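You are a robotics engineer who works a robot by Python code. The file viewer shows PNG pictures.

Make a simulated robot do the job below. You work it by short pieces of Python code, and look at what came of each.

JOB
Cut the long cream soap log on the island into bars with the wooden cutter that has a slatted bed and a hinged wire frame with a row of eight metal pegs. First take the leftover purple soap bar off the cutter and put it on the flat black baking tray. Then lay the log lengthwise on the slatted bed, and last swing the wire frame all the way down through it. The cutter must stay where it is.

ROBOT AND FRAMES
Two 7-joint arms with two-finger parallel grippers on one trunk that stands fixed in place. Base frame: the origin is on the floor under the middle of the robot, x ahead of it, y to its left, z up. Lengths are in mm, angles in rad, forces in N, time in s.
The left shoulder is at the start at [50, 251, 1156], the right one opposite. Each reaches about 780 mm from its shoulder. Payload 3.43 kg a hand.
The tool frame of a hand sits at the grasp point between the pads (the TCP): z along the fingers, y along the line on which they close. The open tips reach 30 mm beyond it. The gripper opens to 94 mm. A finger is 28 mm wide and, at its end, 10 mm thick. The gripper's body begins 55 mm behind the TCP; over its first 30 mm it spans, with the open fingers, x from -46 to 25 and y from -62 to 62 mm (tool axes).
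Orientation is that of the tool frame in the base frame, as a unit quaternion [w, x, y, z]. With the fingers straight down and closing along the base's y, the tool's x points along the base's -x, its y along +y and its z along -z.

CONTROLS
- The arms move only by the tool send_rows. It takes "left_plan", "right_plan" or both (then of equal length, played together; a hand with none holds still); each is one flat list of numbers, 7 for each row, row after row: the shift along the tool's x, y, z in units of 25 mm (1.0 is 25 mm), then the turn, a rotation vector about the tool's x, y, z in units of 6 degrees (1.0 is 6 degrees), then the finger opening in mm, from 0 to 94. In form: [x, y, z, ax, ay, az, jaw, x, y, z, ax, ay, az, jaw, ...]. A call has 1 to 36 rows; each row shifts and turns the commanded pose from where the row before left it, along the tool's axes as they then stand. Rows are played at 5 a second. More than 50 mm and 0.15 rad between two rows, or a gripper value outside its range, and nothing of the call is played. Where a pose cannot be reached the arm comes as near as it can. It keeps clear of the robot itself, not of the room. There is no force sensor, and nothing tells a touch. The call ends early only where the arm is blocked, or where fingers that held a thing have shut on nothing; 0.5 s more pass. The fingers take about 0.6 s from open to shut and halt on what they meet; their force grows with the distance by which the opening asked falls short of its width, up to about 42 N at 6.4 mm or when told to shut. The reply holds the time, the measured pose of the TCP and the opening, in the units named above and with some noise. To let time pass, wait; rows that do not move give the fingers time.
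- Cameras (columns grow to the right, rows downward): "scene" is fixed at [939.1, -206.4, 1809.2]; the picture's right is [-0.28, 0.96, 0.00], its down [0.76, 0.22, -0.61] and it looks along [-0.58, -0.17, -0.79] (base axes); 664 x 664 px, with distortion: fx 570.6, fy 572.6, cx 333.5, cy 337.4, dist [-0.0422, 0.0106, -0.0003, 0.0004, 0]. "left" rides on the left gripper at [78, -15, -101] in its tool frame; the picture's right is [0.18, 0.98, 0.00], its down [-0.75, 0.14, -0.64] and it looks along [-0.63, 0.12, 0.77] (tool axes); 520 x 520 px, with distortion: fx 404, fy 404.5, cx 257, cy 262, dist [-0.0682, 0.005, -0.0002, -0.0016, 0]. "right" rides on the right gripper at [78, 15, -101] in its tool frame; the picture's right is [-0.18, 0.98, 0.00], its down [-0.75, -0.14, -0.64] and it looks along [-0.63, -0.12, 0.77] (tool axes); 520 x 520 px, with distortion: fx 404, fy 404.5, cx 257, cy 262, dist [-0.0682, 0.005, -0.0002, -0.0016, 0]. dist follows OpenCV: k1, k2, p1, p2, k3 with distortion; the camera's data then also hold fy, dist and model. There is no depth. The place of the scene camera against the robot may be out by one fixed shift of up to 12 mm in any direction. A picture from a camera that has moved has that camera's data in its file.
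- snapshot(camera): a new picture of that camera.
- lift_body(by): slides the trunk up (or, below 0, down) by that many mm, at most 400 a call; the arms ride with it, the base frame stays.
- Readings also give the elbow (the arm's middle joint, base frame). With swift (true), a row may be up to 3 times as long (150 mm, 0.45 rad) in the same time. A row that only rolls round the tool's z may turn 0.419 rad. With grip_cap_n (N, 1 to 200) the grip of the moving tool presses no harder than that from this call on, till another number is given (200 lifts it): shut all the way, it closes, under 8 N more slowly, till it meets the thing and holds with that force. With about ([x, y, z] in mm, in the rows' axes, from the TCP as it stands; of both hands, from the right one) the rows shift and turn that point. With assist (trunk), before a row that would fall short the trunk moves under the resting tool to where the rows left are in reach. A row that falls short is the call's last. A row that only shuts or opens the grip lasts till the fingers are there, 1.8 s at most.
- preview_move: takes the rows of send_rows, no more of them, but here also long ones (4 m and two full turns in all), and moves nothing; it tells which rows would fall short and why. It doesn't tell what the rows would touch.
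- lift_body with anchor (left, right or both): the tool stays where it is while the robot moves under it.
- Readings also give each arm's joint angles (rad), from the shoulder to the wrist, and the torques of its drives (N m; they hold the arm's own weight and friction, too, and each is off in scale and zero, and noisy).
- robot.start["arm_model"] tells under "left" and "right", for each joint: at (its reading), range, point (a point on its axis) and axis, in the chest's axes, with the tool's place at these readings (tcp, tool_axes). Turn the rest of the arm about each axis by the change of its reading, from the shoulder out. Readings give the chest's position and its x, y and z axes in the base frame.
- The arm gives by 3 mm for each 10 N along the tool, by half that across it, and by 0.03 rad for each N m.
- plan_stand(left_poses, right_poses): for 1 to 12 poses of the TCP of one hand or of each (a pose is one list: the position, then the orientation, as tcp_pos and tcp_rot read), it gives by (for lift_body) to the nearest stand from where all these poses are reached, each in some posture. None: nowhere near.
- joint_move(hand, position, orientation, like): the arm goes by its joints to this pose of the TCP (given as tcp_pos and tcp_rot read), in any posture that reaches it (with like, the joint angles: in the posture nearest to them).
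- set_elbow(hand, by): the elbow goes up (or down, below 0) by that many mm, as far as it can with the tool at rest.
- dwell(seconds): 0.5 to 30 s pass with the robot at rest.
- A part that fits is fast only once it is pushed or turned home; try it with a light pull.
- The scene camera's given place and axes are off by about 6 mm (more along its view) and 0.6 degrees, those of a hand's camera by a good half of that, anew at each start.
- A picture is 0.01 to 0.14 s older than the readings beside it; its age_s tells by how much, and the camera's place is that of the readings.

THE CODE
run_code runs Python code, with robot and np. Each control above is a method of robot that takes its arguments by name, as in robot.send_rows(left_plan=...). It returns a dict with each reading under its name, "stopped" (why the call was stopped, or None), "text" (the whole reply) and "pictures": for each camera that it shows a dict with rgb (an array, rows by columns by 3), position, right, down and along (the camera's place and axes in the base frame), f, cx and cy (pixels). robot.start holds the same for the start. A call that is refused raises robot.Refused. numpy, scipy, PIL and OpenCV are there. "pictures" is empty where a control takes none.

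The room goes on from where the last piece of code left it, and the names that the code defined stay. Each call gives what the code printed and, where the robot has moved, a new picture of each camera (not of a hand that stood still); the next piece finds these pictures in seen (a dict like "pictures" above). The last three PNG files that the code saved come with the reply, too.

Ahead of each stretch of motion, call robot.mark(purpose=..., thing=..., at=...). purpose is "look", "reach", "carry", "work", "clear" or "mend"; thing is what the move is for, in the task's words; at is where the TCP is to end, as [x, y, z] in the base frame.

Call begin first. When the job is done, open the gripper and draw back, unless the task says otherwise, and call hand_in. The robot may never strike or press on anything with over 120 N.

Request:
begin()

```text
The code runs in /workdir/runs/start0.
clock: 0.0
left_tcp_pos: [273.1, -54.6, 1285.7]
left_tcp_rot: [0.0, -0.001, 1.0, -0.001]
left_opening: 94.0
left_joint angles: [2.229, -0.105, -1.161, 1.267, -0.979, 2.011, -1.492]
left_joint torques: [9.24, 4.03, 4.57, -2.26, -0.02, -0.11, -0.01]
left_elbow: [279.5, 198.1, 1341.8]
right_tcp_pos: [196.7, -280.2, 1284.7]
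right_tcp_rot: [0.0, -0.001, 1.0, 0.0]
right_opening: 94.3
right_joint angles: [0.321, 2.33, 0.609, 1.995, -0.419, 1.902, -2.375]
right_joint torques: [1.66, 4.68, 2.57, -3.73, 0.0, 0.03, -0.02]
right_elbow: [-2.0, -460.6, 1362.2]
trunk travel left (down, up): [-372.0, 60.0]
chest position: [0.9, 0.7, 1156.4]
chest axes: [[1.0, -0.0002, 0.0], [0.0002, 1.0, 0.0], [0.0, 0.0, 1.0]]
at 0 s; pictures: scene, right, left
```

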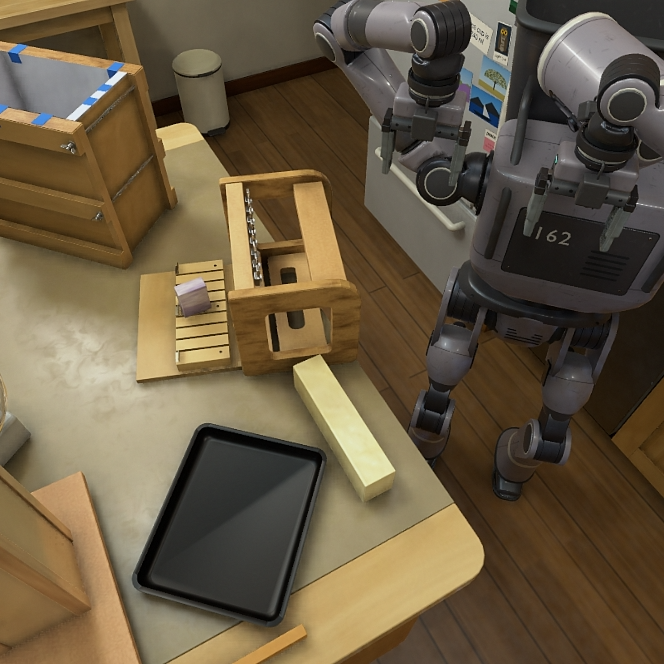

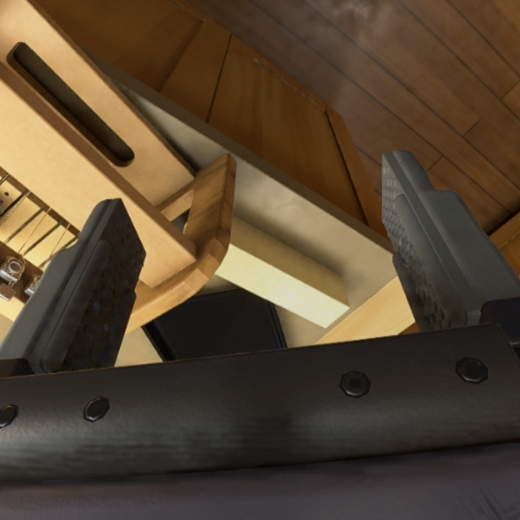

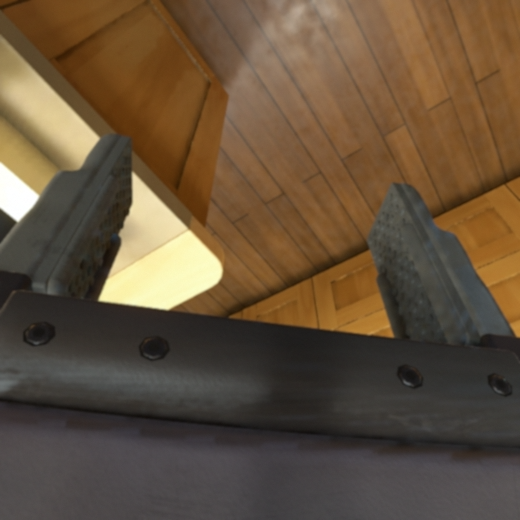

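```python
import cv2, json
from PIL import Image
print(robot.start.keys())
for k,v in robot.start.items():
    if k not in('pictures',): print(k, v)
for c,p in robot.start['pictures'].items():
    print(c,{k:v for k,v in p.items() if k!='rgb'})
P0=robot.start['pictures']
def crop(p,box,scale,name):
    im=Image.fromarray(np.asarray(p['rgb']).astype(np.uint8)).crop(box)
    im=im.resize((int(im.width*scale),int(im.height*scale)),Image.BICUBIC); im.save(name)
crop(P0['scene'],(120,150,380,410),4,'a.png')
crop(P0['scene'],(110,330,430,650),3,'b.png')
crop(P0['right'],(0,0,520,520),2,'c.png')
```

```text
dict_keys(['stopped', 'text', 'clock', 'left_tcp_pos', 'left_tcp_rot', 'left_opening', 'left_joint angles', 'left_joint torques', 'left_elbow', 'right_tcp_pos', 'right_tcp_rot', 'right_opening', 'right_joint angles', 'right_joint torques', 'right_elbow', 'trunk travel left (down, up)', 'chest position', 'chest axes', 'pictures', 'arm_model'])
stopped None
text clock: 0.0
left_tcp_pos: [273.1, -54.6, 1285.7]
left_tcp_rot: [0.0, -0.001, 1.0, -0.001]
left_opening: 94.0
left_joint angles: [2.229, -0.105, -1.161, 1.267, -0.979, 2.011, -1.492]
left_joint torques: [9.24, 4.03, 4.57, -2.26, -0.02, -0.11, -0.01]
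left_elbow: [279.5, 198.1, 1341.8]
right_tcp_pos: [196.7, -280.2, 1284.7]
right_tcp_rot: [0.0, -0.001, 1.0, 0.0]
right_opening: 94.3
right_joint angles: [0.321, 2.33, 0.609, 1.995, -0.419, 1.902, -2.375]
right_joint torques: [1.66, 4.68, 2.57, -3.73, 0.0, 0.03, -0.02]
right_elbow: [-2.0, -460.6, 1362.2]
trunk travel left (down, up): [-372.0, 60.0]
chest position: [0.9, 0.7, 1156.4]
chest axes: [[1.0, -0.0002, 0.0], [0.0002, 1.0, 0.0], [0.0, 0.0, 1.0]]
clock 0.0
left_tcp_pos [273.1, -54.6, 1285.7]
left_tcp_rot [0.0, -0.001, 1.0, -0.001]
left_opening 94.0
left_joint angles [2.229, -0.105, -1.161, 1.267, -0.979, 2.011, -1.492]
left_joint torques [9.24, 4.03, 4.57, -2.26, -0.02, -0.11, -0.01]
left_elbow [279.5, 198.1, 1341.8]
right_tcp_pos [196.7, -280.2, 1284.7]
right_tcp_rot [0.0, -0.001, 1.0, 0.0]
right_opening 94.3
right_joint angles [0.321, 2.33, 0.609, 1.995, -0.419, 1.902, -2.375]
right_joint torques [1.66, 4.68, 2.57, -3.73, 0.0, 0.03, -0.02]
right_elbow [-2.0, -460.6, 1362.2]
trunk travel left (down, up) [-372.0, 60.0]
chest position [0.9, 0.7, 1156.4]
chest axes [[1.0, -0.0002, 0.0], [0.0002, 1.0, 0.0], [0.0, 0.0, 1.0]]
arm_model {'left': {'at': [2.22931, -0.10472, -1.16047, 1.26781, -0.9793, 2.0101, -1.49138], 'range': [[-1.15192, 2.96706], [-0.40143, 2.56563], [-2.56563, 2.56563], [0.03491, 2.51327], [-2.86234, 2.86234], [-2.00713, 2.00713], [-3.00197, 3.00197]], 'point': [[50.0, 186.7, 0.0], [50.0, 251.1, 0.0], [120.2, 241.8, 54.3], [277.7, 201.8, 186.3], [288.1, 122.1, 235.7], [274.2, -54.4, 319.3], [274.2, -54.5, 264.3]], 'axis': [[0.0, -1.0, 0.0], [-0.612, 0.0, 0.7909], [-0.7865, 0.1046, -0.6086], [0.5282, -0.3968, -0.7507], [0.0707, 0.9016, -0.4267], [0.9969, -0.0782, 0.0], [0.0001, 0.0016, 1.0]], 'slides': [False, False, False, False, False, False, False],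 'tcp': [274.2, -54.7, 129.3], 'tool_axes': [[-1.0, -0.0011, 0.0001], [-0.0011, 1.0, -0.0016], [-0.0001, -0.0016, -1.0]]}, 'right': {'at': [0.32114, 2.33089, 0.60825, 1.99421, -0.41888, 1.90293, -2.37504], 'range': [[-1.15192, 2.96706], [-0.40143, 2.56563], [-2.56563, 2.56563], [0.03491, 2.51327], [-2.86234, 2.86234], [-2.00713, 2.00713], [-3.00197, 3.00197]], 'point': [[50.0, -186.7, 0.0], [50.0, -251.1, 0.0], [30.6, -315.9, 58.4], [-1.7, -459.0, 207.6], [62.3, -408.4, 254.9], [195.5, -279.8, 318.7], [195.5, -279.8, 263.7]], 'axis': [[0.0, -1.0, 0.0], [-0.9489, 0.0, -0.3156], [-0.2174, -0.7248, 0.6537], [-0.73, 0.5654, 0.3841], [0.6801, 0.6567, 0.3259], [-0.6945, 0.7195, -0.0004], [0.0001, -0.0005, -1.0]], 'slides': [False, False, False, False, False, False, False], 'tcp': [195.5, -279.9, 128.7], 'tool_axes': [[-1.0, -0.0012, -0.0001], [-0.0012, 1.0, -0.0005], [0.0001, -0.0005, -1.0]]}}
scene {'position': array([ 939.1, -206.4, 1809.2]), 'right': array([-0.2828,  0.9592,  0.    ]), 'down': array([ 0.7623,  0.2248, -0.607 ]), 'along': array([-0.5822, -0.1717, -0.7947]), 'f': 570.6, 'cx': 333.5, 'cy': 337.4, 'fy': 572.6, 'dist': array([-0.0422,  0.0106, -0.0003,  0.0004,  0.    ]), 'model': 'radial', 'age_s': 0.103}
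right {'position': array([ 116.6, -265.8, 1384.9]), 'right': array([1.838e-01, 9.830e-01, 8.000e-04]), 'down': array([ 0.7546, -0.1416,  0.6407]), 'along': array([ 0.6299, -0.1172, -0.7678]), 'f': 404.0, 'cx': 257.0, 'cy': 262.0, 'fy': 404.5, 'dist': array([-0.0682,  0.005 , -0.0002, -0.0016,  0.    ]), 'model': 'radial', 'age_s': 0.029}
left {'position': array([ 196.8,  -68.5, 1387.4]), 'right': array([-0.1845,  0.9828, -0.0016]), 'down': array([0.7539, 0.1425, 0.6412]), 'along': array([ 0.6305,  0.117 , -0.7673]), 'f': 404.0, 'cx': 257.0, 'cy': 262.0, 'fy': 404.5, 'dist': array([-0.0682,  0.005 , -0.0002, -0.0016,  0.    ]), 'model': 'radial', 'age_s': 0.019}
at 0 s; pictures: a.png, b.png, c.png
```

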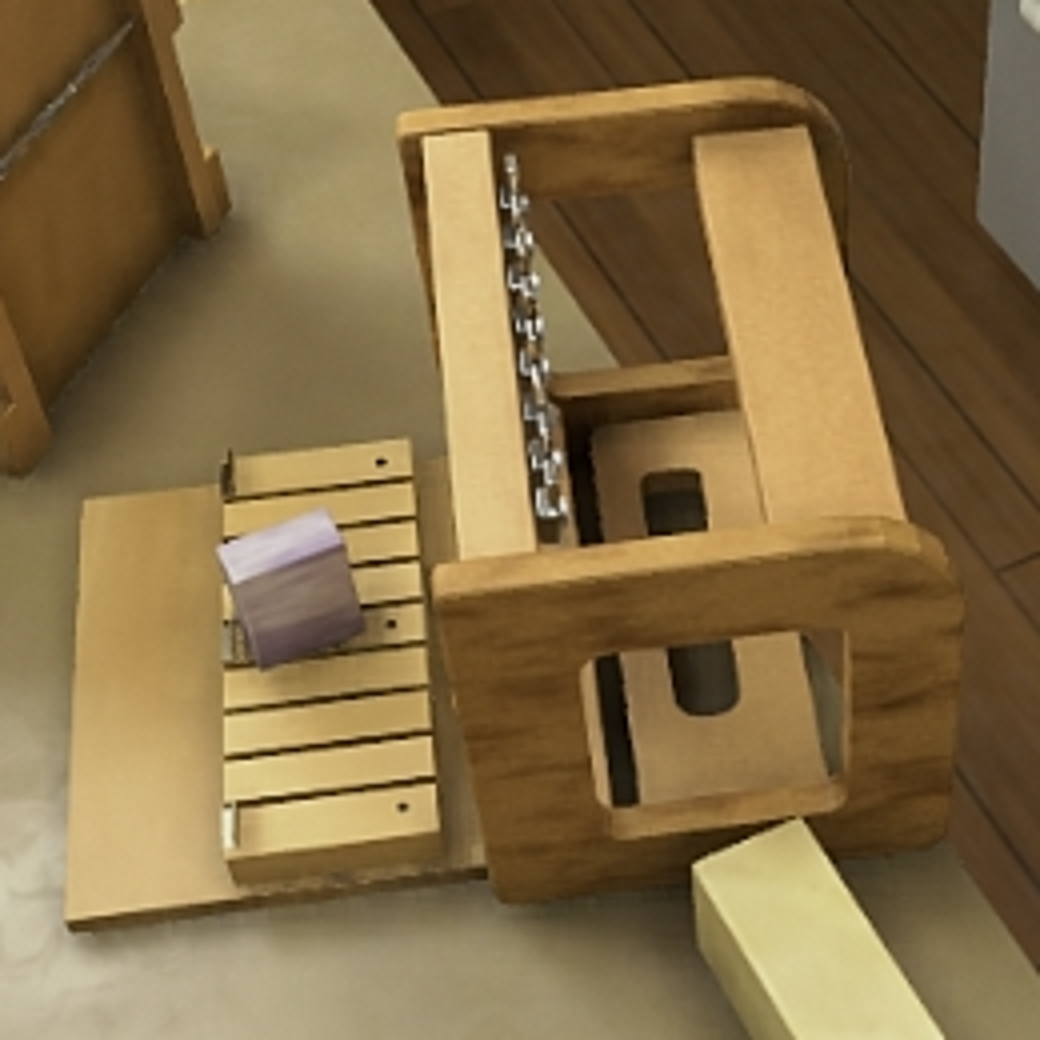

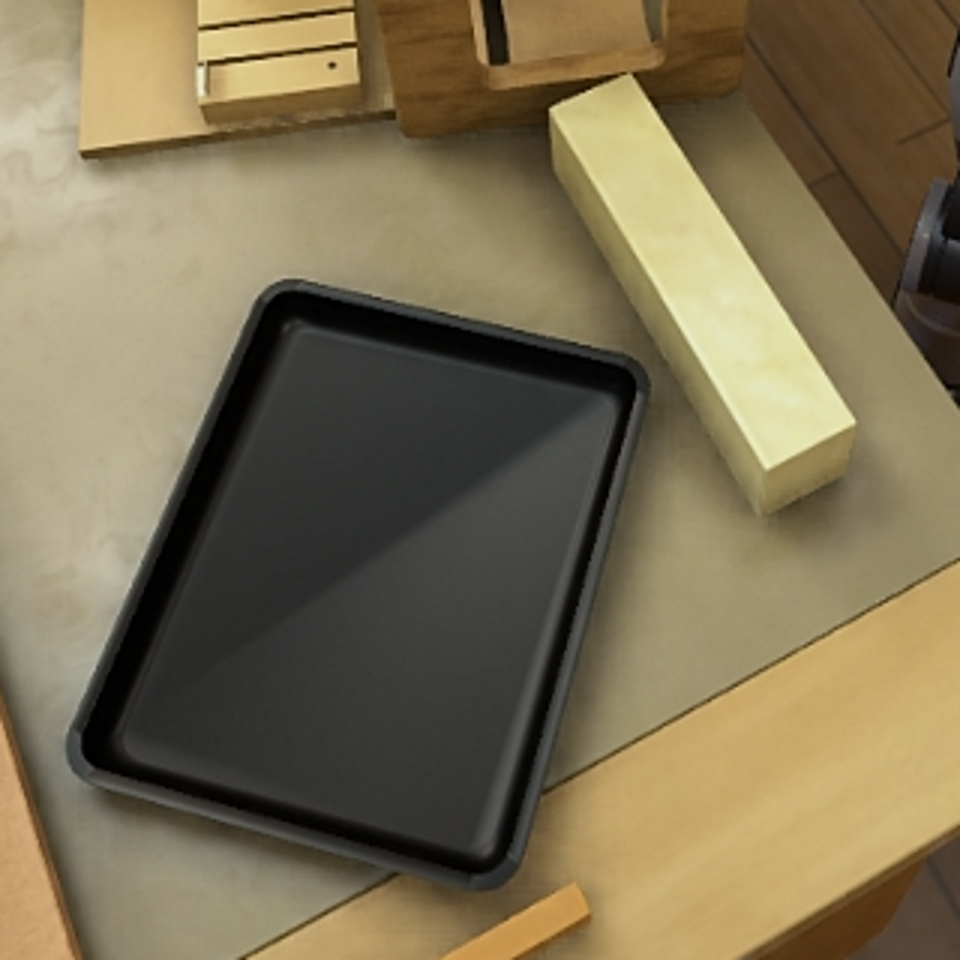

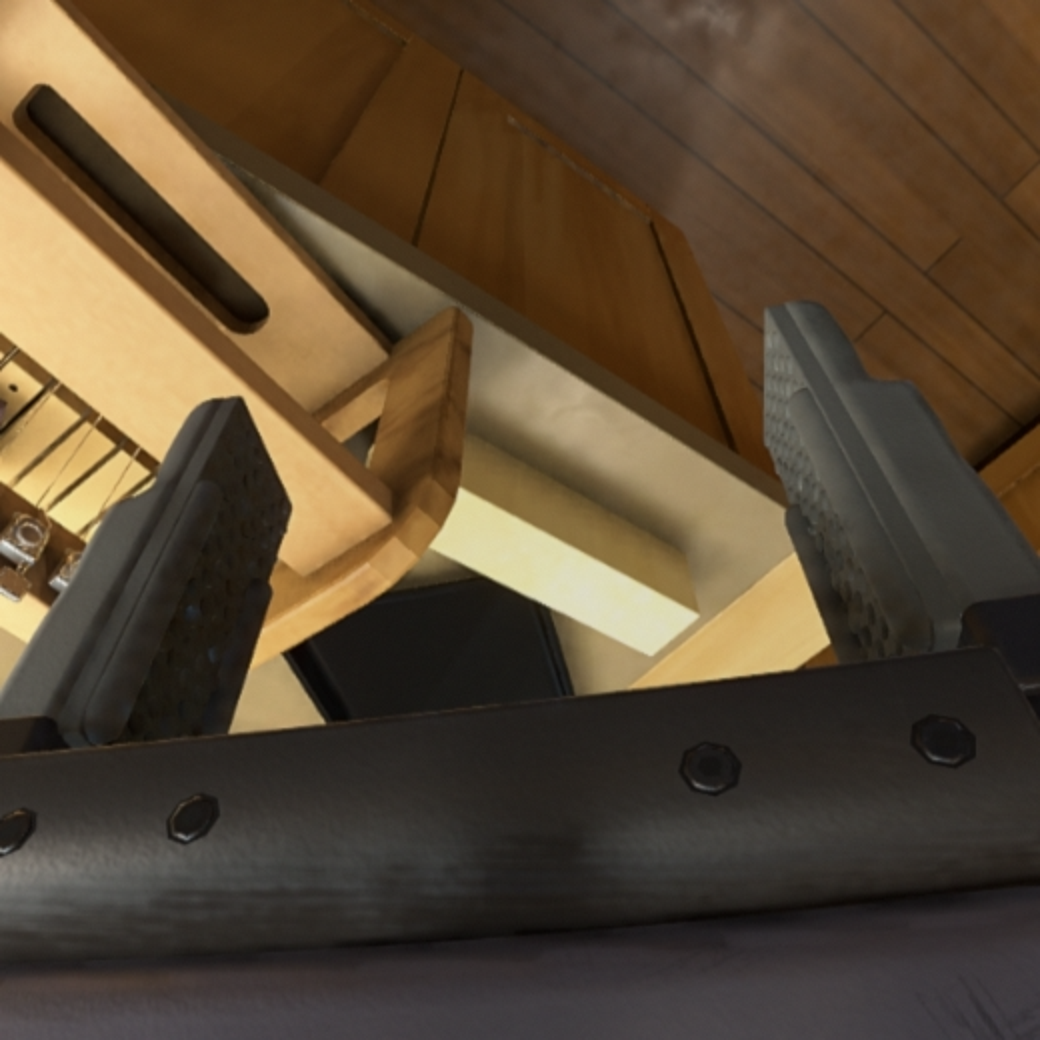

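```python
from scipy.spatial.transform import Rotation as R
from scipy.optimize import least_squares
np.set_printoptions(precision=1,suppress=True,linewidth=150)
def Kof(p): return np.array([[p['f'],0,p['cx']],[0,p.get('fy',p['f']),p['cy']],[0,0,1.]])
def Rof(p): return np.array([p['right'],p['down'],p['along']])
def ray(p,uv):
    n=cv2.undistortPoints(np.array([[uv]],float),Kof(p),np.array(p['dist'],float))[0,0]
    d=Rof(p).T@np.array([n[0],n[1],1.]); return np.array(p['position'],float),d/np.linalg.norm(d)
def onz(p,uv,z):
    o,d=ray(p,uv); return o+d*(z-o[2])/d[2]
def proj(p,X):
    X=np.atleast_2d(np.array(X,float)); Xc=(X-p['position'])@Rof(p).T
    uv,_=cv2.projectPoints(Xc,np.zeros(3),np.zeros(3),Kof(p),np.array(p['dist'],float)); return uv[:,0]
def tri(*obs):
    A=np.zeros((3,3));b=np.zeros(3);rs=[]
    for p,uv in obs:
        o,d=ray(p,uv);M=np.eye(3)-np.outer(d,d);A+=M;b+=M@o;rs.append((o,M))
    X=np.linalg.solve(A,b); return X,[round(float(np.linalg.norm(M@(X-o))),1) for o,M in rs]
def avg(cam,n=8):
    ps=[robot.snapshot(camera=cam)['pictures'][cam] for _ in range(n)]
    p=dict(ps[-1]); p['rgb']=np.mean([np.asarray(q['rgb'],float) for q in ps],0)
    for k in('position','right','down','along'): p[k]=np.mean([q[k] for q in ps],0)
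    return p
def crop(p,box,scale,name,pts=None,gamma=1.0,grid=True):
    a=np.asarray(p['rgb'],float); a=255*(a/255)**gamma
    x0,y0,x1,y1=box
    M=np.array([[scale,0,-x0*scale],[0,scale,-y0*scale]],float)
    im=cv2.warpAffine(a.astype(np.float32),M,(int((x1-x0)*scale),int((y1-y0)*scale)),flags=cv2.INTER_CUBIC).clip(0,255).astype(np.uint8)
    if grid:
        st=10 if (x1-x0)<=150 else (20 if (x1-x0)<=320 else 50)
        for x in range((x0//st+1)*st,x1,st):
            cv2.line(im,(int((x-x0)*scale),0),(int((x-x0)*scale),8),(255,255,255),1); cv2.putText(im,str(x),(int((x-x0)*scale)-12,20),0,0.4,(0,255,255),1)
        for y in range((y0//st+1)*st,y1,st):
            cv2.line(im,(0,int((y-y0)*scale)),(8,int((y-y0)*scale)),(255,255,255),1); cv2.putText(im,str(y),(10,int((y-y0)*scale)+4),0,0.4,(0,255,255),1)
    if pts is not None:
        for u,v in pts: cv2.circle(im,(int(round((u-x0)*scale)),int(round((v-y0)*scale))),3,(255,0,0),-1)
    Image.fromarray(im).save(name)
S0=avg('scene');R0=avg('right');L0=avg('left')
print(tri((S0,(366,486.7)),(R0,(325.5,328))))
print(tri((S0,(395.3,471.3)),(R0,(349,308))))
print(tri((S0,(393,487.7)),(R0,(344,278))))
crop(S0,(130,245,250,390),8,'a.png',gamma=0.85)
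crop(S0,(210,160,370,385),5,'b.png',gamma=0.7)
crop(R0,(0,0,260,360),3.5,'c.png',gamma=1)
```

```text
(array([ 593.2, -253.1,  982.9]), [3.7, 3.7])
(array([ 555.9, -216.1,  982.8]), [3.4, 3.4])
(array([ 555.6, -213.6,  919.5]), [4.1, 4.1])
at 0 s; pictures: a.png, b.png, c.png
```

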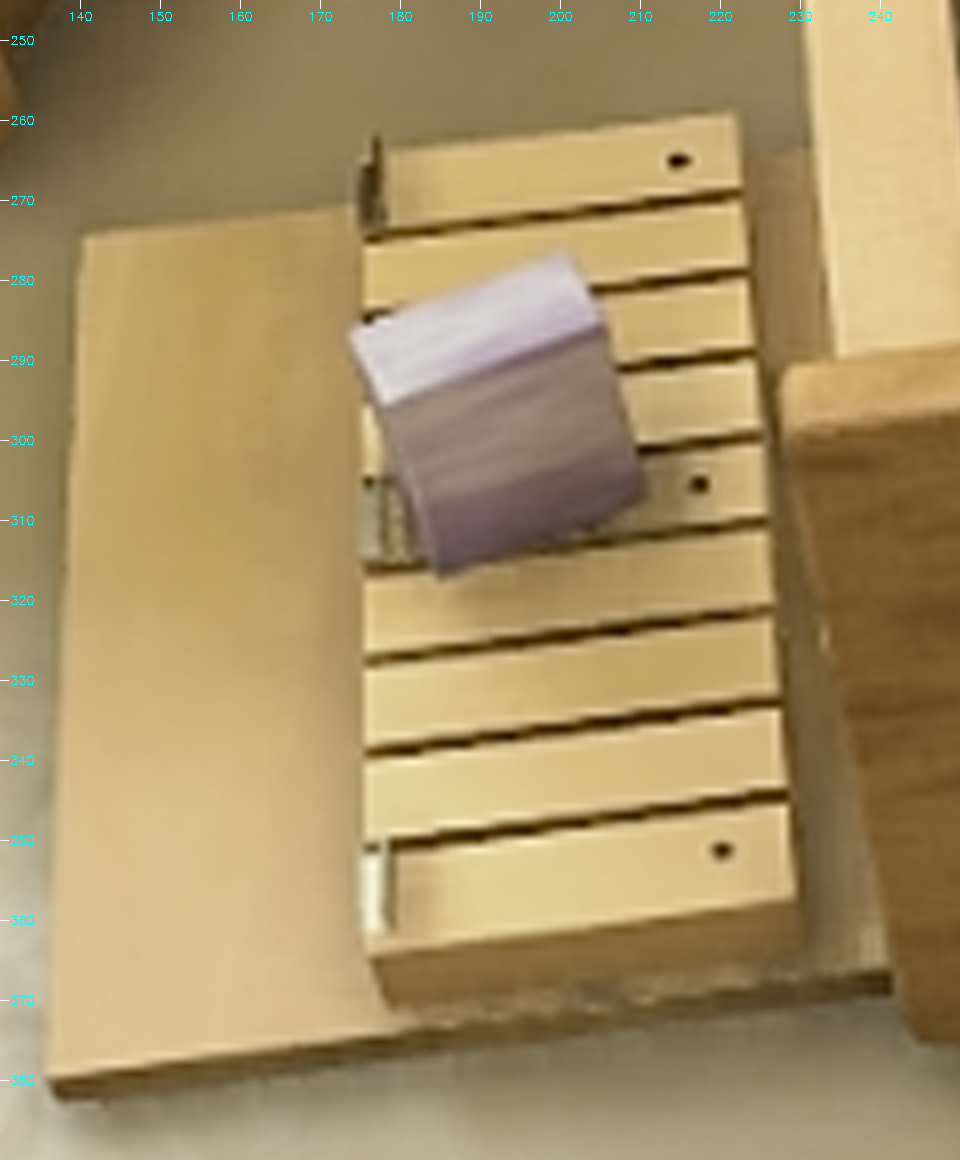

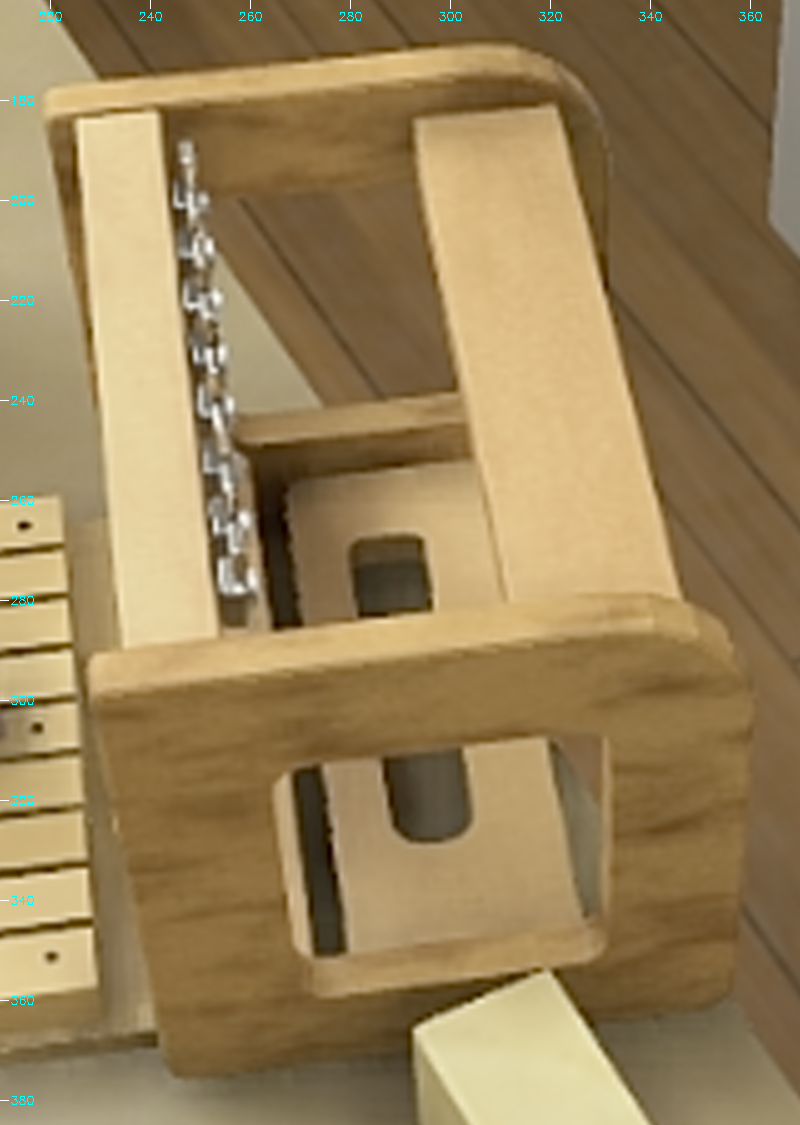

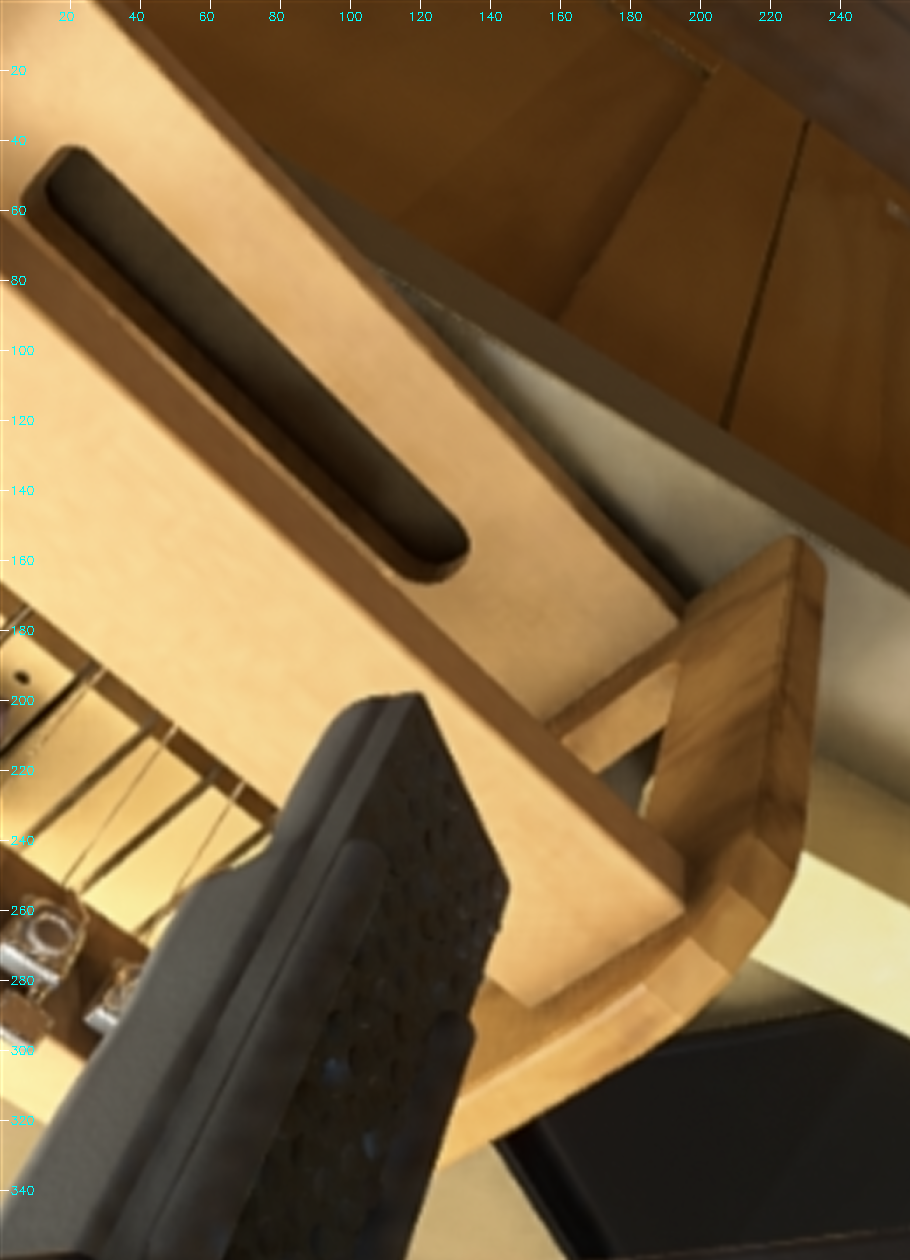

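```python
def sh(n,uv,z,p=None):
    X=onz(p or S0,uv,z); print(n,X); return X
print('handle near right corner',tri((S0,(347.5,283)),(R0,(195,260.5))))
print('handle near left corner',tri((S0,(312.5,286)),(R0,(151,287.5))))
print('screw mid',tri((S0,(217.4,305.6)),(R0,(6.3,193.4))))
print('slot near end',tri((S0,(297,328.5)),(R0,(130,164))))
print('slot far end',tri((S0,(287,267)),(R0,(12,48))))
print('low plank corner',tri((S0,(329,352)),(R0,(194,178))))
for n,uv in dict(b1=(140.3,274.6),b2=(135.8,379.5),b3=(241,366.5),b4=(231,264)).items(): sh(n,uv,930)
for z in (950,960):
  for n,uv in dict(s1=(175.5,264),s2=(222,259),s3=(229.5,357),s4=(175.8,364.5)).items(): sh(n,uv,z)
for n,uv in dict(l1=(366,486.7),l2=(395.3,471.3),l3=(320,354),l4=(293,366)).items(): sh(n,uv,983)
for n,uv in dict(t1=(200,420),t2=(330,449),t3=(280,630),t4=(129,587)).items(): sh(n,uv,940)
for n,uv in dict(p1=(184.8,317.3),p2=(211,307)).items(): sh(n,uv,955)
for z in (1005,1015,1025):
  for n,uv in dict(p1=(178,295.5),p2=(205.6,285.5),p3=(201,276.3),p4=(173.5,286)).items(): sh(n,uv,z)
for z in (1120,1140,1160):
  for n,uv in dict(f1=(225.5,183.5),f2=(241.5,182.5),f3=(293,184),f4=(321,181),f5=(228,291.5),f6=(228,299.5)).items(): sh(n,uv,z)
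sh('frame bottom',(244,375),920);sh('frame bottom',(356,361),920)
```

```text
handle near right corner (array([ 322.4, -361.2, 1120.9]), [3.5, 3.5])
handle near left corner (array([ 346.2, -411.9, 1120.8]), [5.6, 5.6])
screw mid (array([ 304.4, -627.4,  952. ]), [6.4, 6.4])
slot near end (array([ 303.3, -462.2,  939.4]), [6.0, 6.0])
slot far end (array([ 154. , -535.3,  939.2]), [6.2, 6.2])
low plank corner (array([ 337. , -389.3,  937.8]), [3.6, 3.6])
b1 [ 250.6 -838.3  930. ]
b2 [ 491.7 -718.8  930. ]
b3 [ 409.3 -542.9  930. ]
b4 [ 167.3 -664.3  930. ]
s1 [ 217.7 -766.7  950. ]
s2 [ 176.5 -678.   950. ]
s3 [ 407.7 -563.7  950. ]
s4 [ 451.3 -652.   950. ]
s1 [ 226.1 -760.2  960. ]
s2 [ 185.4 -672.5  960. ]
s3 [ 413.8 -559.5  960. ]
s4 [ 457.  -646.8  960. ]
l1 [ 593.4 -256.8  983. ]
l2 [ 556.3 -219.5  983. ]
l3 [ 376.2 -397.5  983. ]
l4 [ 414.3 -435.3  983. ]
t1 [ 539.8 -565.3  940. ]
t2 [ 528.3 -333.7  940. ]
t3 [ 812.6 -321.3  940. ]
t4 [ 822.5 -550.6  940. ]
p1 [ 348.1 -681.8  955. ]
p2 [ 309.6 -643.4  955. ]
p1 [ 337.9 -689.4 1005. ]
p2 [ 299.8 -649.7 1005. ]
p3 [ 280.2 -668.3 1005. ]
p4 [ 318.3 -708.4 1005. ]
p1 [ 345.4 -683.4 1015. ]
p2 [ 307.8 -644.2 1015. ]
p3 [ 288.4 -662.6 1015. ]
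p4 [ 326.  -702.2 1015. ]
p1 [ 352.8 -677.4 1025. ]
p2 [ 315.7 -638.7 1025. ]
p3 [ 296.6 -656.8 1025. ]
p4 [ 333.7 -695.9 1025. ]
f1 [ 137.  -659.6 1120. ]
f2 [ 125.6 -631.1 1120. ]
f3 [ 102.3 -534.2 1120. ]
f4 [  78.4 -485.4 1120. ]
f5 [ 393.1 -545.9 1120. ]
f6 [ 408.9 -539.2 1120. ]
f1 [ 160.3 -646.4 1140. ]
f2 [ 149.2 -618.7 1140. ]
f3 [ 126.5 -524.7 1140. ]
f4 [ 103.4 -477.3 1140. ]
f5 [ 408.9 -536.  1140. ]
f6 [ 424.3 -529.5 1140. ]
f1 [ 183.5 -633.3 1160. ]
f2 [ 172.8 -606.4 1160. ]
f3 [ 150.8 -515.2 1160. ]
f4 [ 128.4 -469.2 1160. ]
f5 [ 424.7 -526.2 1160. ]
f6 [ 439.7 -519.9 1160. ]
frame bottom [ 419.6 -534.1  920. ]
frame bottom [ 329.5 -341.6  920. ]
at 0 s; pictures: none, as the robot has not moved
```

```python
crop(S0,(300,0,500,220),5,'a.png',gamma=0.7)
crop(S0,(490,0,664,270),4,'b.png',gamma=0.7)
crop(S0,(0,0,240,300),4,'c.png',gamma=0.7)
def Rq(q): return R.from_quat([q[1],q[2],q[3],q[0]])
def qR(r): q=r.as_quat(); return [float(q[3]),float(q[0]),float(q[1]),float(q[2])]
def ori(az,lean=0,side=0):
    # tool x at azimuth az (deg), fingers down; lean>0: fingertips swing toward tool +x ; side>0: fingertips swing toward tool +y
    a=np.radians(az); x=np.array([np.cos(a),np.sin(a),0]); z=np.array([0,0,-1.]); y=np.cross(z,x)
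    return R.from_matrix(np.c_[x,y,z])*R.from_rotvec([0,np.radians(lean),0])*R.from_rotvec([-np.radians(side),0,0])
print(ori(44,15).as_matrix().round(2).tolist(), ori(26,0,15).as_matrix().round(2).tolist())
def ps(*poses):
    r=robot.plan_stand(right_poses=[list(map(float,p))+qR(o) for p,o in poses]); return r['text']
print(ps(([318,-672,1000],ori(44,15))))
print(ps(([318,-672,1000],ori(44,0))))
for x in (590,610,630,660):
  for az,l in ((44,0),(0,15),(20,15)):
    print(x,az,l,ps(([x,-430,970],ori(az,l))))
print(ps(([485,-327,965],ori(44.7,0))))
for s in (0,15,30): print(s,ps(([356,-745,1100],ori(26,0,s))))
sh('mold',(127,268),920);sh('mold',(177,203),920);sh('mold',(0,236),920)
for z in (1150,1200,1250): sh('moldtop',(82,124),z);sh('moldtop',(142,66),z)
```

```text
[[0.69, 0.69, 0.19], [0.67, -0.72, 0.18], [0.26, 0.0, -0.97]] [[0.9, 0.42, 0.11], [0.44, -0.87, -0.23], [0.0, 0.26, -0.97]]
by: 0.0
by: 0.0
590 44 0 by: None
590 0 15 by: 0.0
590 20 15 by: 0.0
610 44 0 by: None
610 0 15 by: 0.0
610 20 15 by: 0.0
630 44 0 by: None
630 0 15 by: None
630 20 15 by: None
660 44 0 by: None
660 0 15 by: None
660 20 15 by: None
by: 0.0
0 by: None
15 by: 0.0
30 by: 0.0
mold [ 233.2 -883.1  920. ]
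mold [   5.4 -874.3  920. ]
mold [  224.1 -1219.8   920. ]
moldtop [   72.2 -1005.2  1150. ]
moldtop [ -177.2 -1000.4  1150. ]
moldtop [ 137.9 -944.6 1200. ]
moldtop [ -92.5 -940.2 1200. ]
moldtop [ 203.7 -884.  1250. ]
moldtop [  -7.9 -880.  1250. ]
at 0 s; pictures: scene, a.png, b.png, c.png
```

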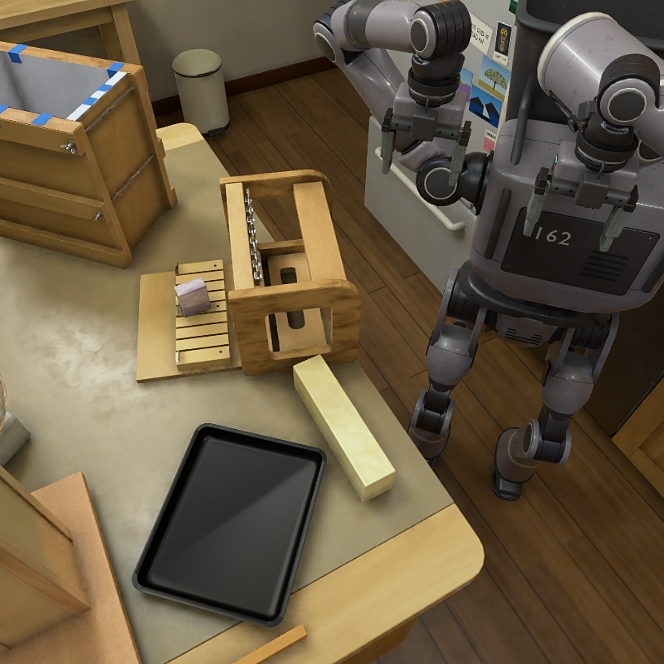

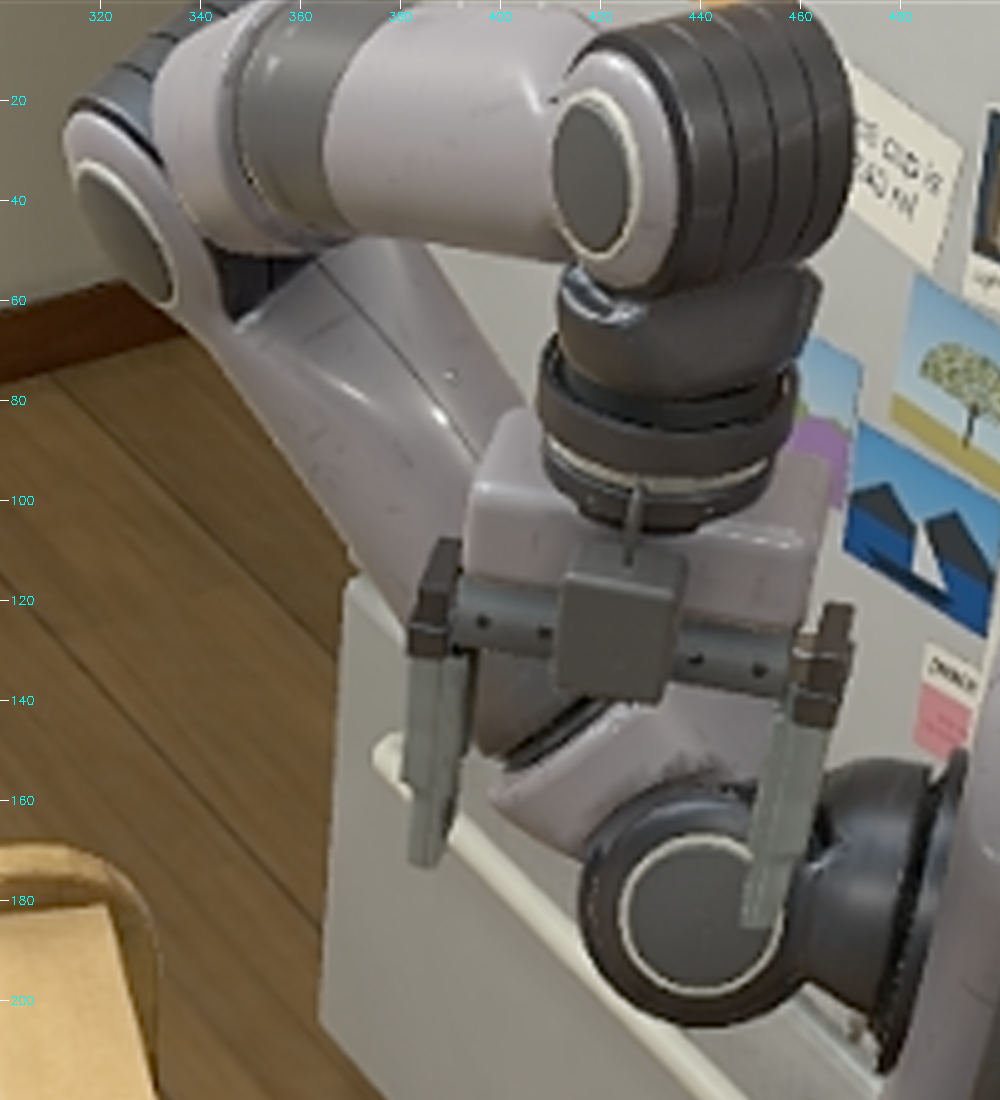

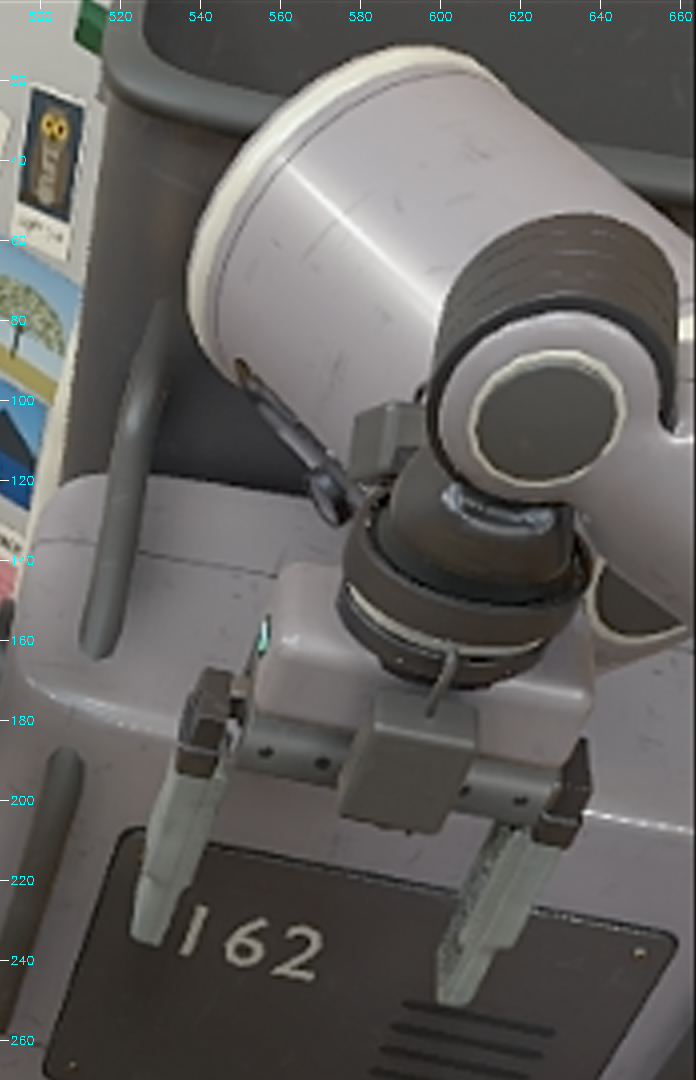

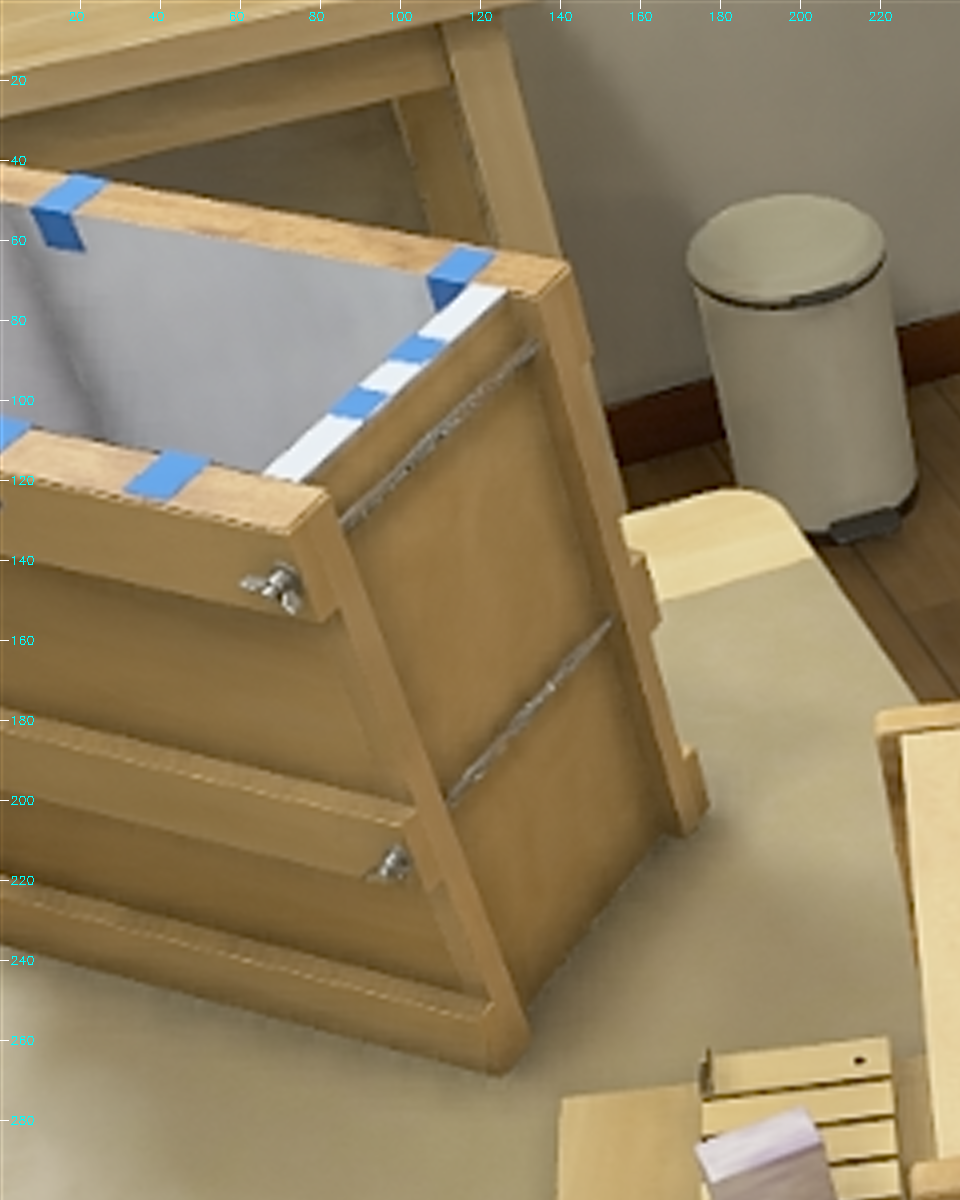

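```python
AM=robot.start['arm_model']['right']
q0=np.array(AM['at']);PT=np.array(AM['point']);AX=np.array(AM['axis']);AX/=np.linalg.norm(AX,axis=1)[:,None];RG=np.array(AM['range'])
chest=np.array(robot.start['chest position'])
def fk(q,ch=None):
    ch=chest if ch is None else ch
    Rm=np.eye(3);t=np.zeros(3);pts=[]
    for i in range(7):
        pts.append(Rm@PT[i]+t+ch)
        Ri=R.from_rotvec(AX[i]*(q[i]-q0[i])).as_matrix()
        t=t+Rm@(PT[i]-Ri@PT[i]);Rm=Rm@Ri
    return Rm@np.array(AM['tcp'])+t+ch,R.from_matrix(Rm@np.array(AM['tool_axes']).T),np.array(pts)
def ik(p,o,qs,ch=None,w=2.0,ez=None):
    def f(q):
        a,b,pts=fk(q,ch); r=np.r_[a-p,200*(b*o.inv()).as_rotvec(),w*(q-qs)]
        if ez is not None: r=np.r_[r,0.1*(pts[3][2]-ez)]
        return r
    s=least_squares(f,np.clip(qs,RG[:,0]+1e-3,RG[:,1]-1e-3),bounds=(RG[:,0],RG[:,1])); return s.x,np.linalg.norm(s.fun[:6])
from scipy.spatial.transform import Slerp
from scipy.interpolate import PchipInterpolator
def rows_from(poses,start):
    p,o=start;out=[]
    for p2,o2,j in poses:
        d=o.inv().apply(np.array(p2)-p)/25; a=np.degrees((o.inv()*o2).as_rotvec())/6
        out+=list(d)+list(a)+[j]; p,o=np.array(p2,float),o2
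    return [float(x) for x in out]
def path(keys,step=35,astep=7.5,ease=True):
    # keys: [x,y,z,az,lean,side,jaw]; smooth curve through them
    k=np.array(keys,float)
    d=[max(np.linalg.norm(k[i+1,:3]-k[i,:3])/step,np.linalg.norm(k[i+1,3:6]-k[i,3:6])/astep,1e-3) for i in range(len(k)-1)]
    s=np.r_[0,np.cumsum(d)];f=PchipInterpolator(s,k)
    t=np.linspace(0,s[-1],600);K=f(t);dk=np.diff(K,axis=0)
    L=np.r_[0,np.cumsum(np.maximum(np.linalg.norm(dk[:,:3],axis=1)/step,np.linalg.norm(dk[:,3:6],axis=1)/astep))]
    n=int(np.ceil(L[-1]+(1 if ease else 0)));w=np.ones(n)
    if ease and n>2: w[0]=w[-1]=0.5
    c=np.cumsum(w)/w.sum()*L[-1];K=f(np.interp(c,L,t))
    return [(r[:3],ori(*r[3:6]),float(r[6])) for r in K]
def simul(poses,q,ch=None,every=3):
    for i,(p,o,j) in enumerate(poses):
        q,e=ik(p,o,q,ch);pts=fk(q,ch)[2]
        if i%every==0 or i==len(poses)-1: print(i,p,'e%.1f'%e,np.round(q,2).tolist(),'elb',pts[3],'wr',pts[5])
    return q
cur=(np.array(robot.start['right_tcp_pos']),Rq(robot.start['right_tcp_rot']))
og=ori(44,25);zt=og.apply([0,0,1]);G=np.array([318,-672,995.])
pre=G-zt*110
keys=[[*cur[0],180,0,0,94],[255,-500,1260,110,10,0,94],[280,-670,1210,55,22,0,90],[*pre,44,25,0,84],[*G,44,25,0,84]]
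PP=path(keys);print(len(PP))
simul(PP,q0)
print(robot.preview_move(right_plan=rows_from(PP,cur)))
```

```text
25
0 [ 200.5 -291.8 1284.4] e0.0 [0.33, 2.31, 0.57, 1.98, -0.45, 1.92, -2.35] elb [  -1.3 -462.2 1359.9] wr [ 201.8 -291.9 1474.4]
3 [ 221.7 -361.2 1279.8] e0.0 [0.38, 2.25, 0.34, 1.87, -0.6, 2.0, -2.18] elb [  -3.  -477.3 1342.4] wr [ 230.8 -365.6 1469.5]
6 [ 239.9 -430.  1271.1] e0.0 [0.41, 2.26, 0.09, 1.71, -0.7, 2.01, -2.09] elb [  -6.7 -478.2 1340.2] wr [ 254.  -445.3 1460. ]
9 [ 254.7 -498.2 1260.3] e0.0 [0.37, 2.24, -0.07, 1.5, -0.76, 2.0, -1.97] elb [   3.8 -484.2 1335.6] wr [ 266.2 -528.8 1447.5]
12 [ 265.7 -565.6 1248.9] e0.0 [0.27, 2.21, -0.16, 1.22, -0.78, 1.98, -1.86] elb [  23.7 -492.  1329.2] wr [ 264.8 -612.1 1433.1]
15 [ 275.  -632.2 1231.4] e0.0 [0.12, 2.14, -0.18, 0.89, -0.74, 1.96, -1.74] elb [  52.4 -503.2 1314.8] wr [ 251.  -689.3 1411. ]
18 [ 281.8 -689.8 1170.6] e0.0 [0.07, 2.0, -0.24, 0.73, -0.73, 1.82, -1.61] elb [  62.5 -522.9 1277.2] wr [ 231.3 -747.2 1344.6]
21 [ 288.6 -702.2 1069.4] e0.0 [0.3, 1.87, -0.56, 0.9, -0.76, 1.56, -1.57] elb [  44.3 -537.8 1236.2] wr [ 230.8 -758.  1241.6]
24 [ 318. -672.  995.] e0.0 [0.33, 1.82, -0.71, 1.09, -0.73, 1.32, -1.52] elb [  45.5 -542.  1219.2] wr [ 260.2 -727.8 1167.2]
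{'stopped': None, 'text': 'every row is in reach', 'every row is in reach': '', 'pictures': {}}
at 0 s; pictures: scene
```

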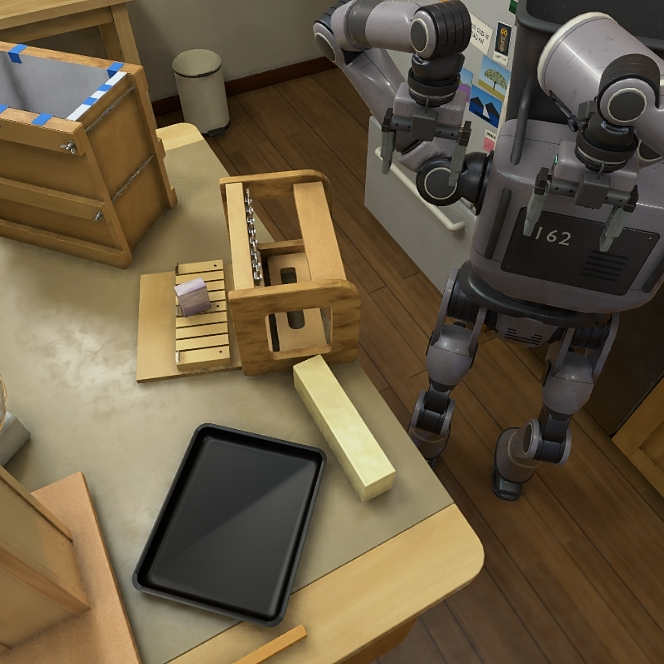

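```python
ang=np.radians(26.3);U=np.array([np.cos(ang),np.sin(ang),0]);V=np.array([np.sin(ang),-np.cos(ang),0]);Z=np.array([0,0,1.])
def uvz(X): X=np.array(X,float); return np.stack([X@U,X@V,X@Z],-1)
def xyz(u,v,z): return u*U+v*V+z*Z
def dbox(P,lo,hi): 
    d=np.maximum(np.maximum(np.array(lo)-P,P-np.array(hi)),0); return np.linalg.norm(d,axis=-1)
def dframe(X):
    P=uvz(X)
    return np.minimum.reduce([dbox(P,[-176,465,920],[150,655,1126]),dbox(P,[-182,450,920],[-160,662,1140]),dbox(P,[126,450,920],[150,662,1140])])
def dmold(X): return dbox(np.array(X),[0,-1300,920],[255,-872,1270])
def clear(q,ch=None,jaw=94):
    p,o,pts=fk(q,ch);t=np.linspace(0,1,15)[:,None]
    ua=pts[1]+t*(pts[3]-pts[1]);fa=pts[3]+t*(pts[5]-pts[3]);wr=pts[5]+t*(p+o.apply([0,0,-115])-pts[5])
    h=jaw/2
    g=np.array([[x,y,z] for x in(-25,0,25) for y in(-52,52) for z in(-55,-80,-105)]+[[x,s*(h+15),z] for x in(-18,18) for s in(-1,1) for z in(-72,-40,0,30)]+[[-46,y,z] for y in(-18,18) for z in(-60,-100)]+[[x,y,z] for x in(60,105) for y in(-10,40) for z in(-80,-135)])
    g=p+o.apply(g)
    return {n:int(min(dframe(X).min(),dmold(X).min())-r) for n,X,r in(('ua',ua,58),('fa',fa,48),('wr',wr,42),('g',g,0))}
def simul(poses,q,ch=None,every=3,ez=None):
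    for i,(p,o,j) in enumerate(poses):
        q,e=ik(p,o,q,ch,ez=ez);pts=fk(q,ch)[2]
        if i%every==0 or i==len(poses)-1: print(i,p,'e%.1f'%e,np.round(q,2).tolist(),'elb',pts[3],clear(q,ch,j))
    return q
def high(p,o,q,ch,ez=1500):
    for _ in range(3): q,e=ik(np.array(p,float),o,q,ch,ez=ez)
    return ik(np.array(p,float),o,q,ch)
for dz in (0,55):
    ch=chest+[0,0,dz];q=np.array([0.0,2.1,-0.1,1,-0.3,1.5,-1.6]);print('trunk',dz)
    for n,p,o in [('above',[290,-690,1150],ori(44,25)),('bar',[318,-672,1000],ori(44,25)),('lift',[480,-620,1060],ori(25,25)),('tray',[625,-440,972],ori(-10,25)),('log',[485,-327,965],ori(44.7,0)),('logmid',[530,-560,1060],ori(26,0)),('logmid2',xyz(200,750,1040),ori(26,0)),('bed',xyz(-11,750,998),ori(26,0)),('f0',xyz(-11,495,1115),ori(26,0)),('f1',xyz(-11,825,1100),ori(26,0,15))]:
        q,e=high(p,o,q,ch);print(n,'e%.1f'%e,np.round(q,2).tolist(),fk(q,ch)[2][3],clear(q,ch))
```

```text
trunk 0
above e0.0 [-0.38, 2.35, -1.06, 0.82, 0.4, 1.64, -2.0] [ 133.1 -474.9 1334.8] {'ua': 97, 'fa': 88, 'wr': 94, 'g': 24}
bar e0.0 [-0.56, 2.26, -0.89, 1.09, 0.43, 1.24, -2.11] [ 156.  -490.3 1299.1] {'ua': 73, 'fa': 43, 'wr': 61, 'g': 20}
lift e0.0 [-0.78, 2.47, -0.56, 0.91, 0.46, 1.16, -1.45] [ 222.6 -444.2 1304.6] {'ua': 79, 'fa': 83, 'wr': 67, 'g': 43}
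tray e0.0 [-1.07, 2.57, 0.34, 1.06, -0.75, 0.67, 0.21] [ 282.4 -407.  1260.6] {'ua': 55, 'fa': 24, 'wr': 108, 'g': 131}
log e0.0 [-0.85, 2.57, 0.38, 1.58, -0.84, 0.96, -0.39] [ 254.2 -406.4 1309.2] {'ua': 88, 'fa': 40, 'wr': 97, 'g': 90}
logmid e0.0 [-1.09, 2.57, -0.03, 0.49, -0.22, 1.49, -0.97] [ 281.4 -413.1 1253.2] {'ua': 49, 'fa': 63, 'wr': 70, 'g': 56}
logmid2 e0.0 [-1.08, 2.56, -0.22, 0.57, -0.06, 1.41, -1.06] [ 276.4 -418.4 1256.1] {'ua': 50, 'fa': 51, 'wr': 60, 'g': 41}
bed e0.0 [-0.62, 2.4, -0.76, 1.19, 0.0, 1.03, -1.46] [ 184.8 -460.7 1320.3] {'ua': 87, 'fa': 50, 'wr': 52, 'g': 32}
f0 e0.0 [0.59, 2.57, -0.6, 2.23, -0.79, 1.3, -0.5] [ -71.1 -422.1 1367.7] {'ua': 134, 'fa': 131, 'wr': 62, 'g': 0}
f1 e0.0 [-0.59, 2.42, -0.78, 0.88, -0.03, 1.1, -1.45] [ 182.1 -458.4 1325.2] {'ua': 91, 'fa': 125, 'wr': 122, 'g': 95}
trunk 55
above e0.0 [-0.41, 2.32, -1.04, 0.95, 0.4, 1.49, -2.06] [ 135.1 -480.5 1381.6] {'ua': 135, 'fa': 88, 'wr': 94, 'g': 24}
bar e0.0 [-0.69, 2.18, -0.79, 1.08, 0.45, 1.15, -2.15] [ 161.7 -503.2 1324.5] {'ua': 103, 'fa': 51, 'wr': 61, 'g': 20}
lift e0.0 [-0.87, 2.43, -0.51, 0.95, 0.49, 1.05, -1.52] [ 229.9 -452.4 1338.4] {'ua': 114, 'fa': 92, 'wr': 67, 'g': 43}
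tray e8.9 [-1.15, 2.57, 0.3, 1.11, -0.75, 0.52, 0.24] [ 289.7 -407.6 1296.7] {'ua': 94, 'fa': 39, 'wr': 99, 'g': 123}
log e0.0 [-0.99, 2.57, 0.39, 1.56, -0.91, 0.85, -0.35] [ 273.4 -406.2 1334.7] {'ua': 118, 'fa': 51, 'wr': 97, 'g': 90}
logmid e0.0 [-1.14, 2.57, -0.08, 0.59, -0.16, 1.34, -0.98] [ 285.3 -414.  1296.6] {'ua': 93, 'fa': 79, 'wr': 70, 'g': 57}
logmid2 e0.0 [-1.15, 2.55, -0.22, 0.63, -0.02, 1.28, -1.07] [ 282.5 -419.7 1293.1] {'ua': 90, 'fa': 62, 'wr': 60, 'g': 41}
bed e0.0 [-0.73, 2.33, -0.68, 1.2, 0.0, 0.92, -1.46] [ 193.4 -474.3 1347.7] {'ua': 117, 'fa': 56, 'wr': 52, 'g': 32}
f0 e0.0 [0.48, 2.57, -0.72, 2.32, -0.87, 1.07, -0.49] [ -48.  -423.6 1433.2] {'ua': 164, 'fa': 130, 'wr': 61, 'g': 0}
f1 e0.0 [-0.65, 2.38, -0.74, 0.97, -0.03, 0.95, -1.45] [ 186.8 -466.2 1366.2] {'ua': 128, 'fa': 137, 'wr': 122, 'g': 95}
at 0 s; pictures: none, as the robot has not moved
```

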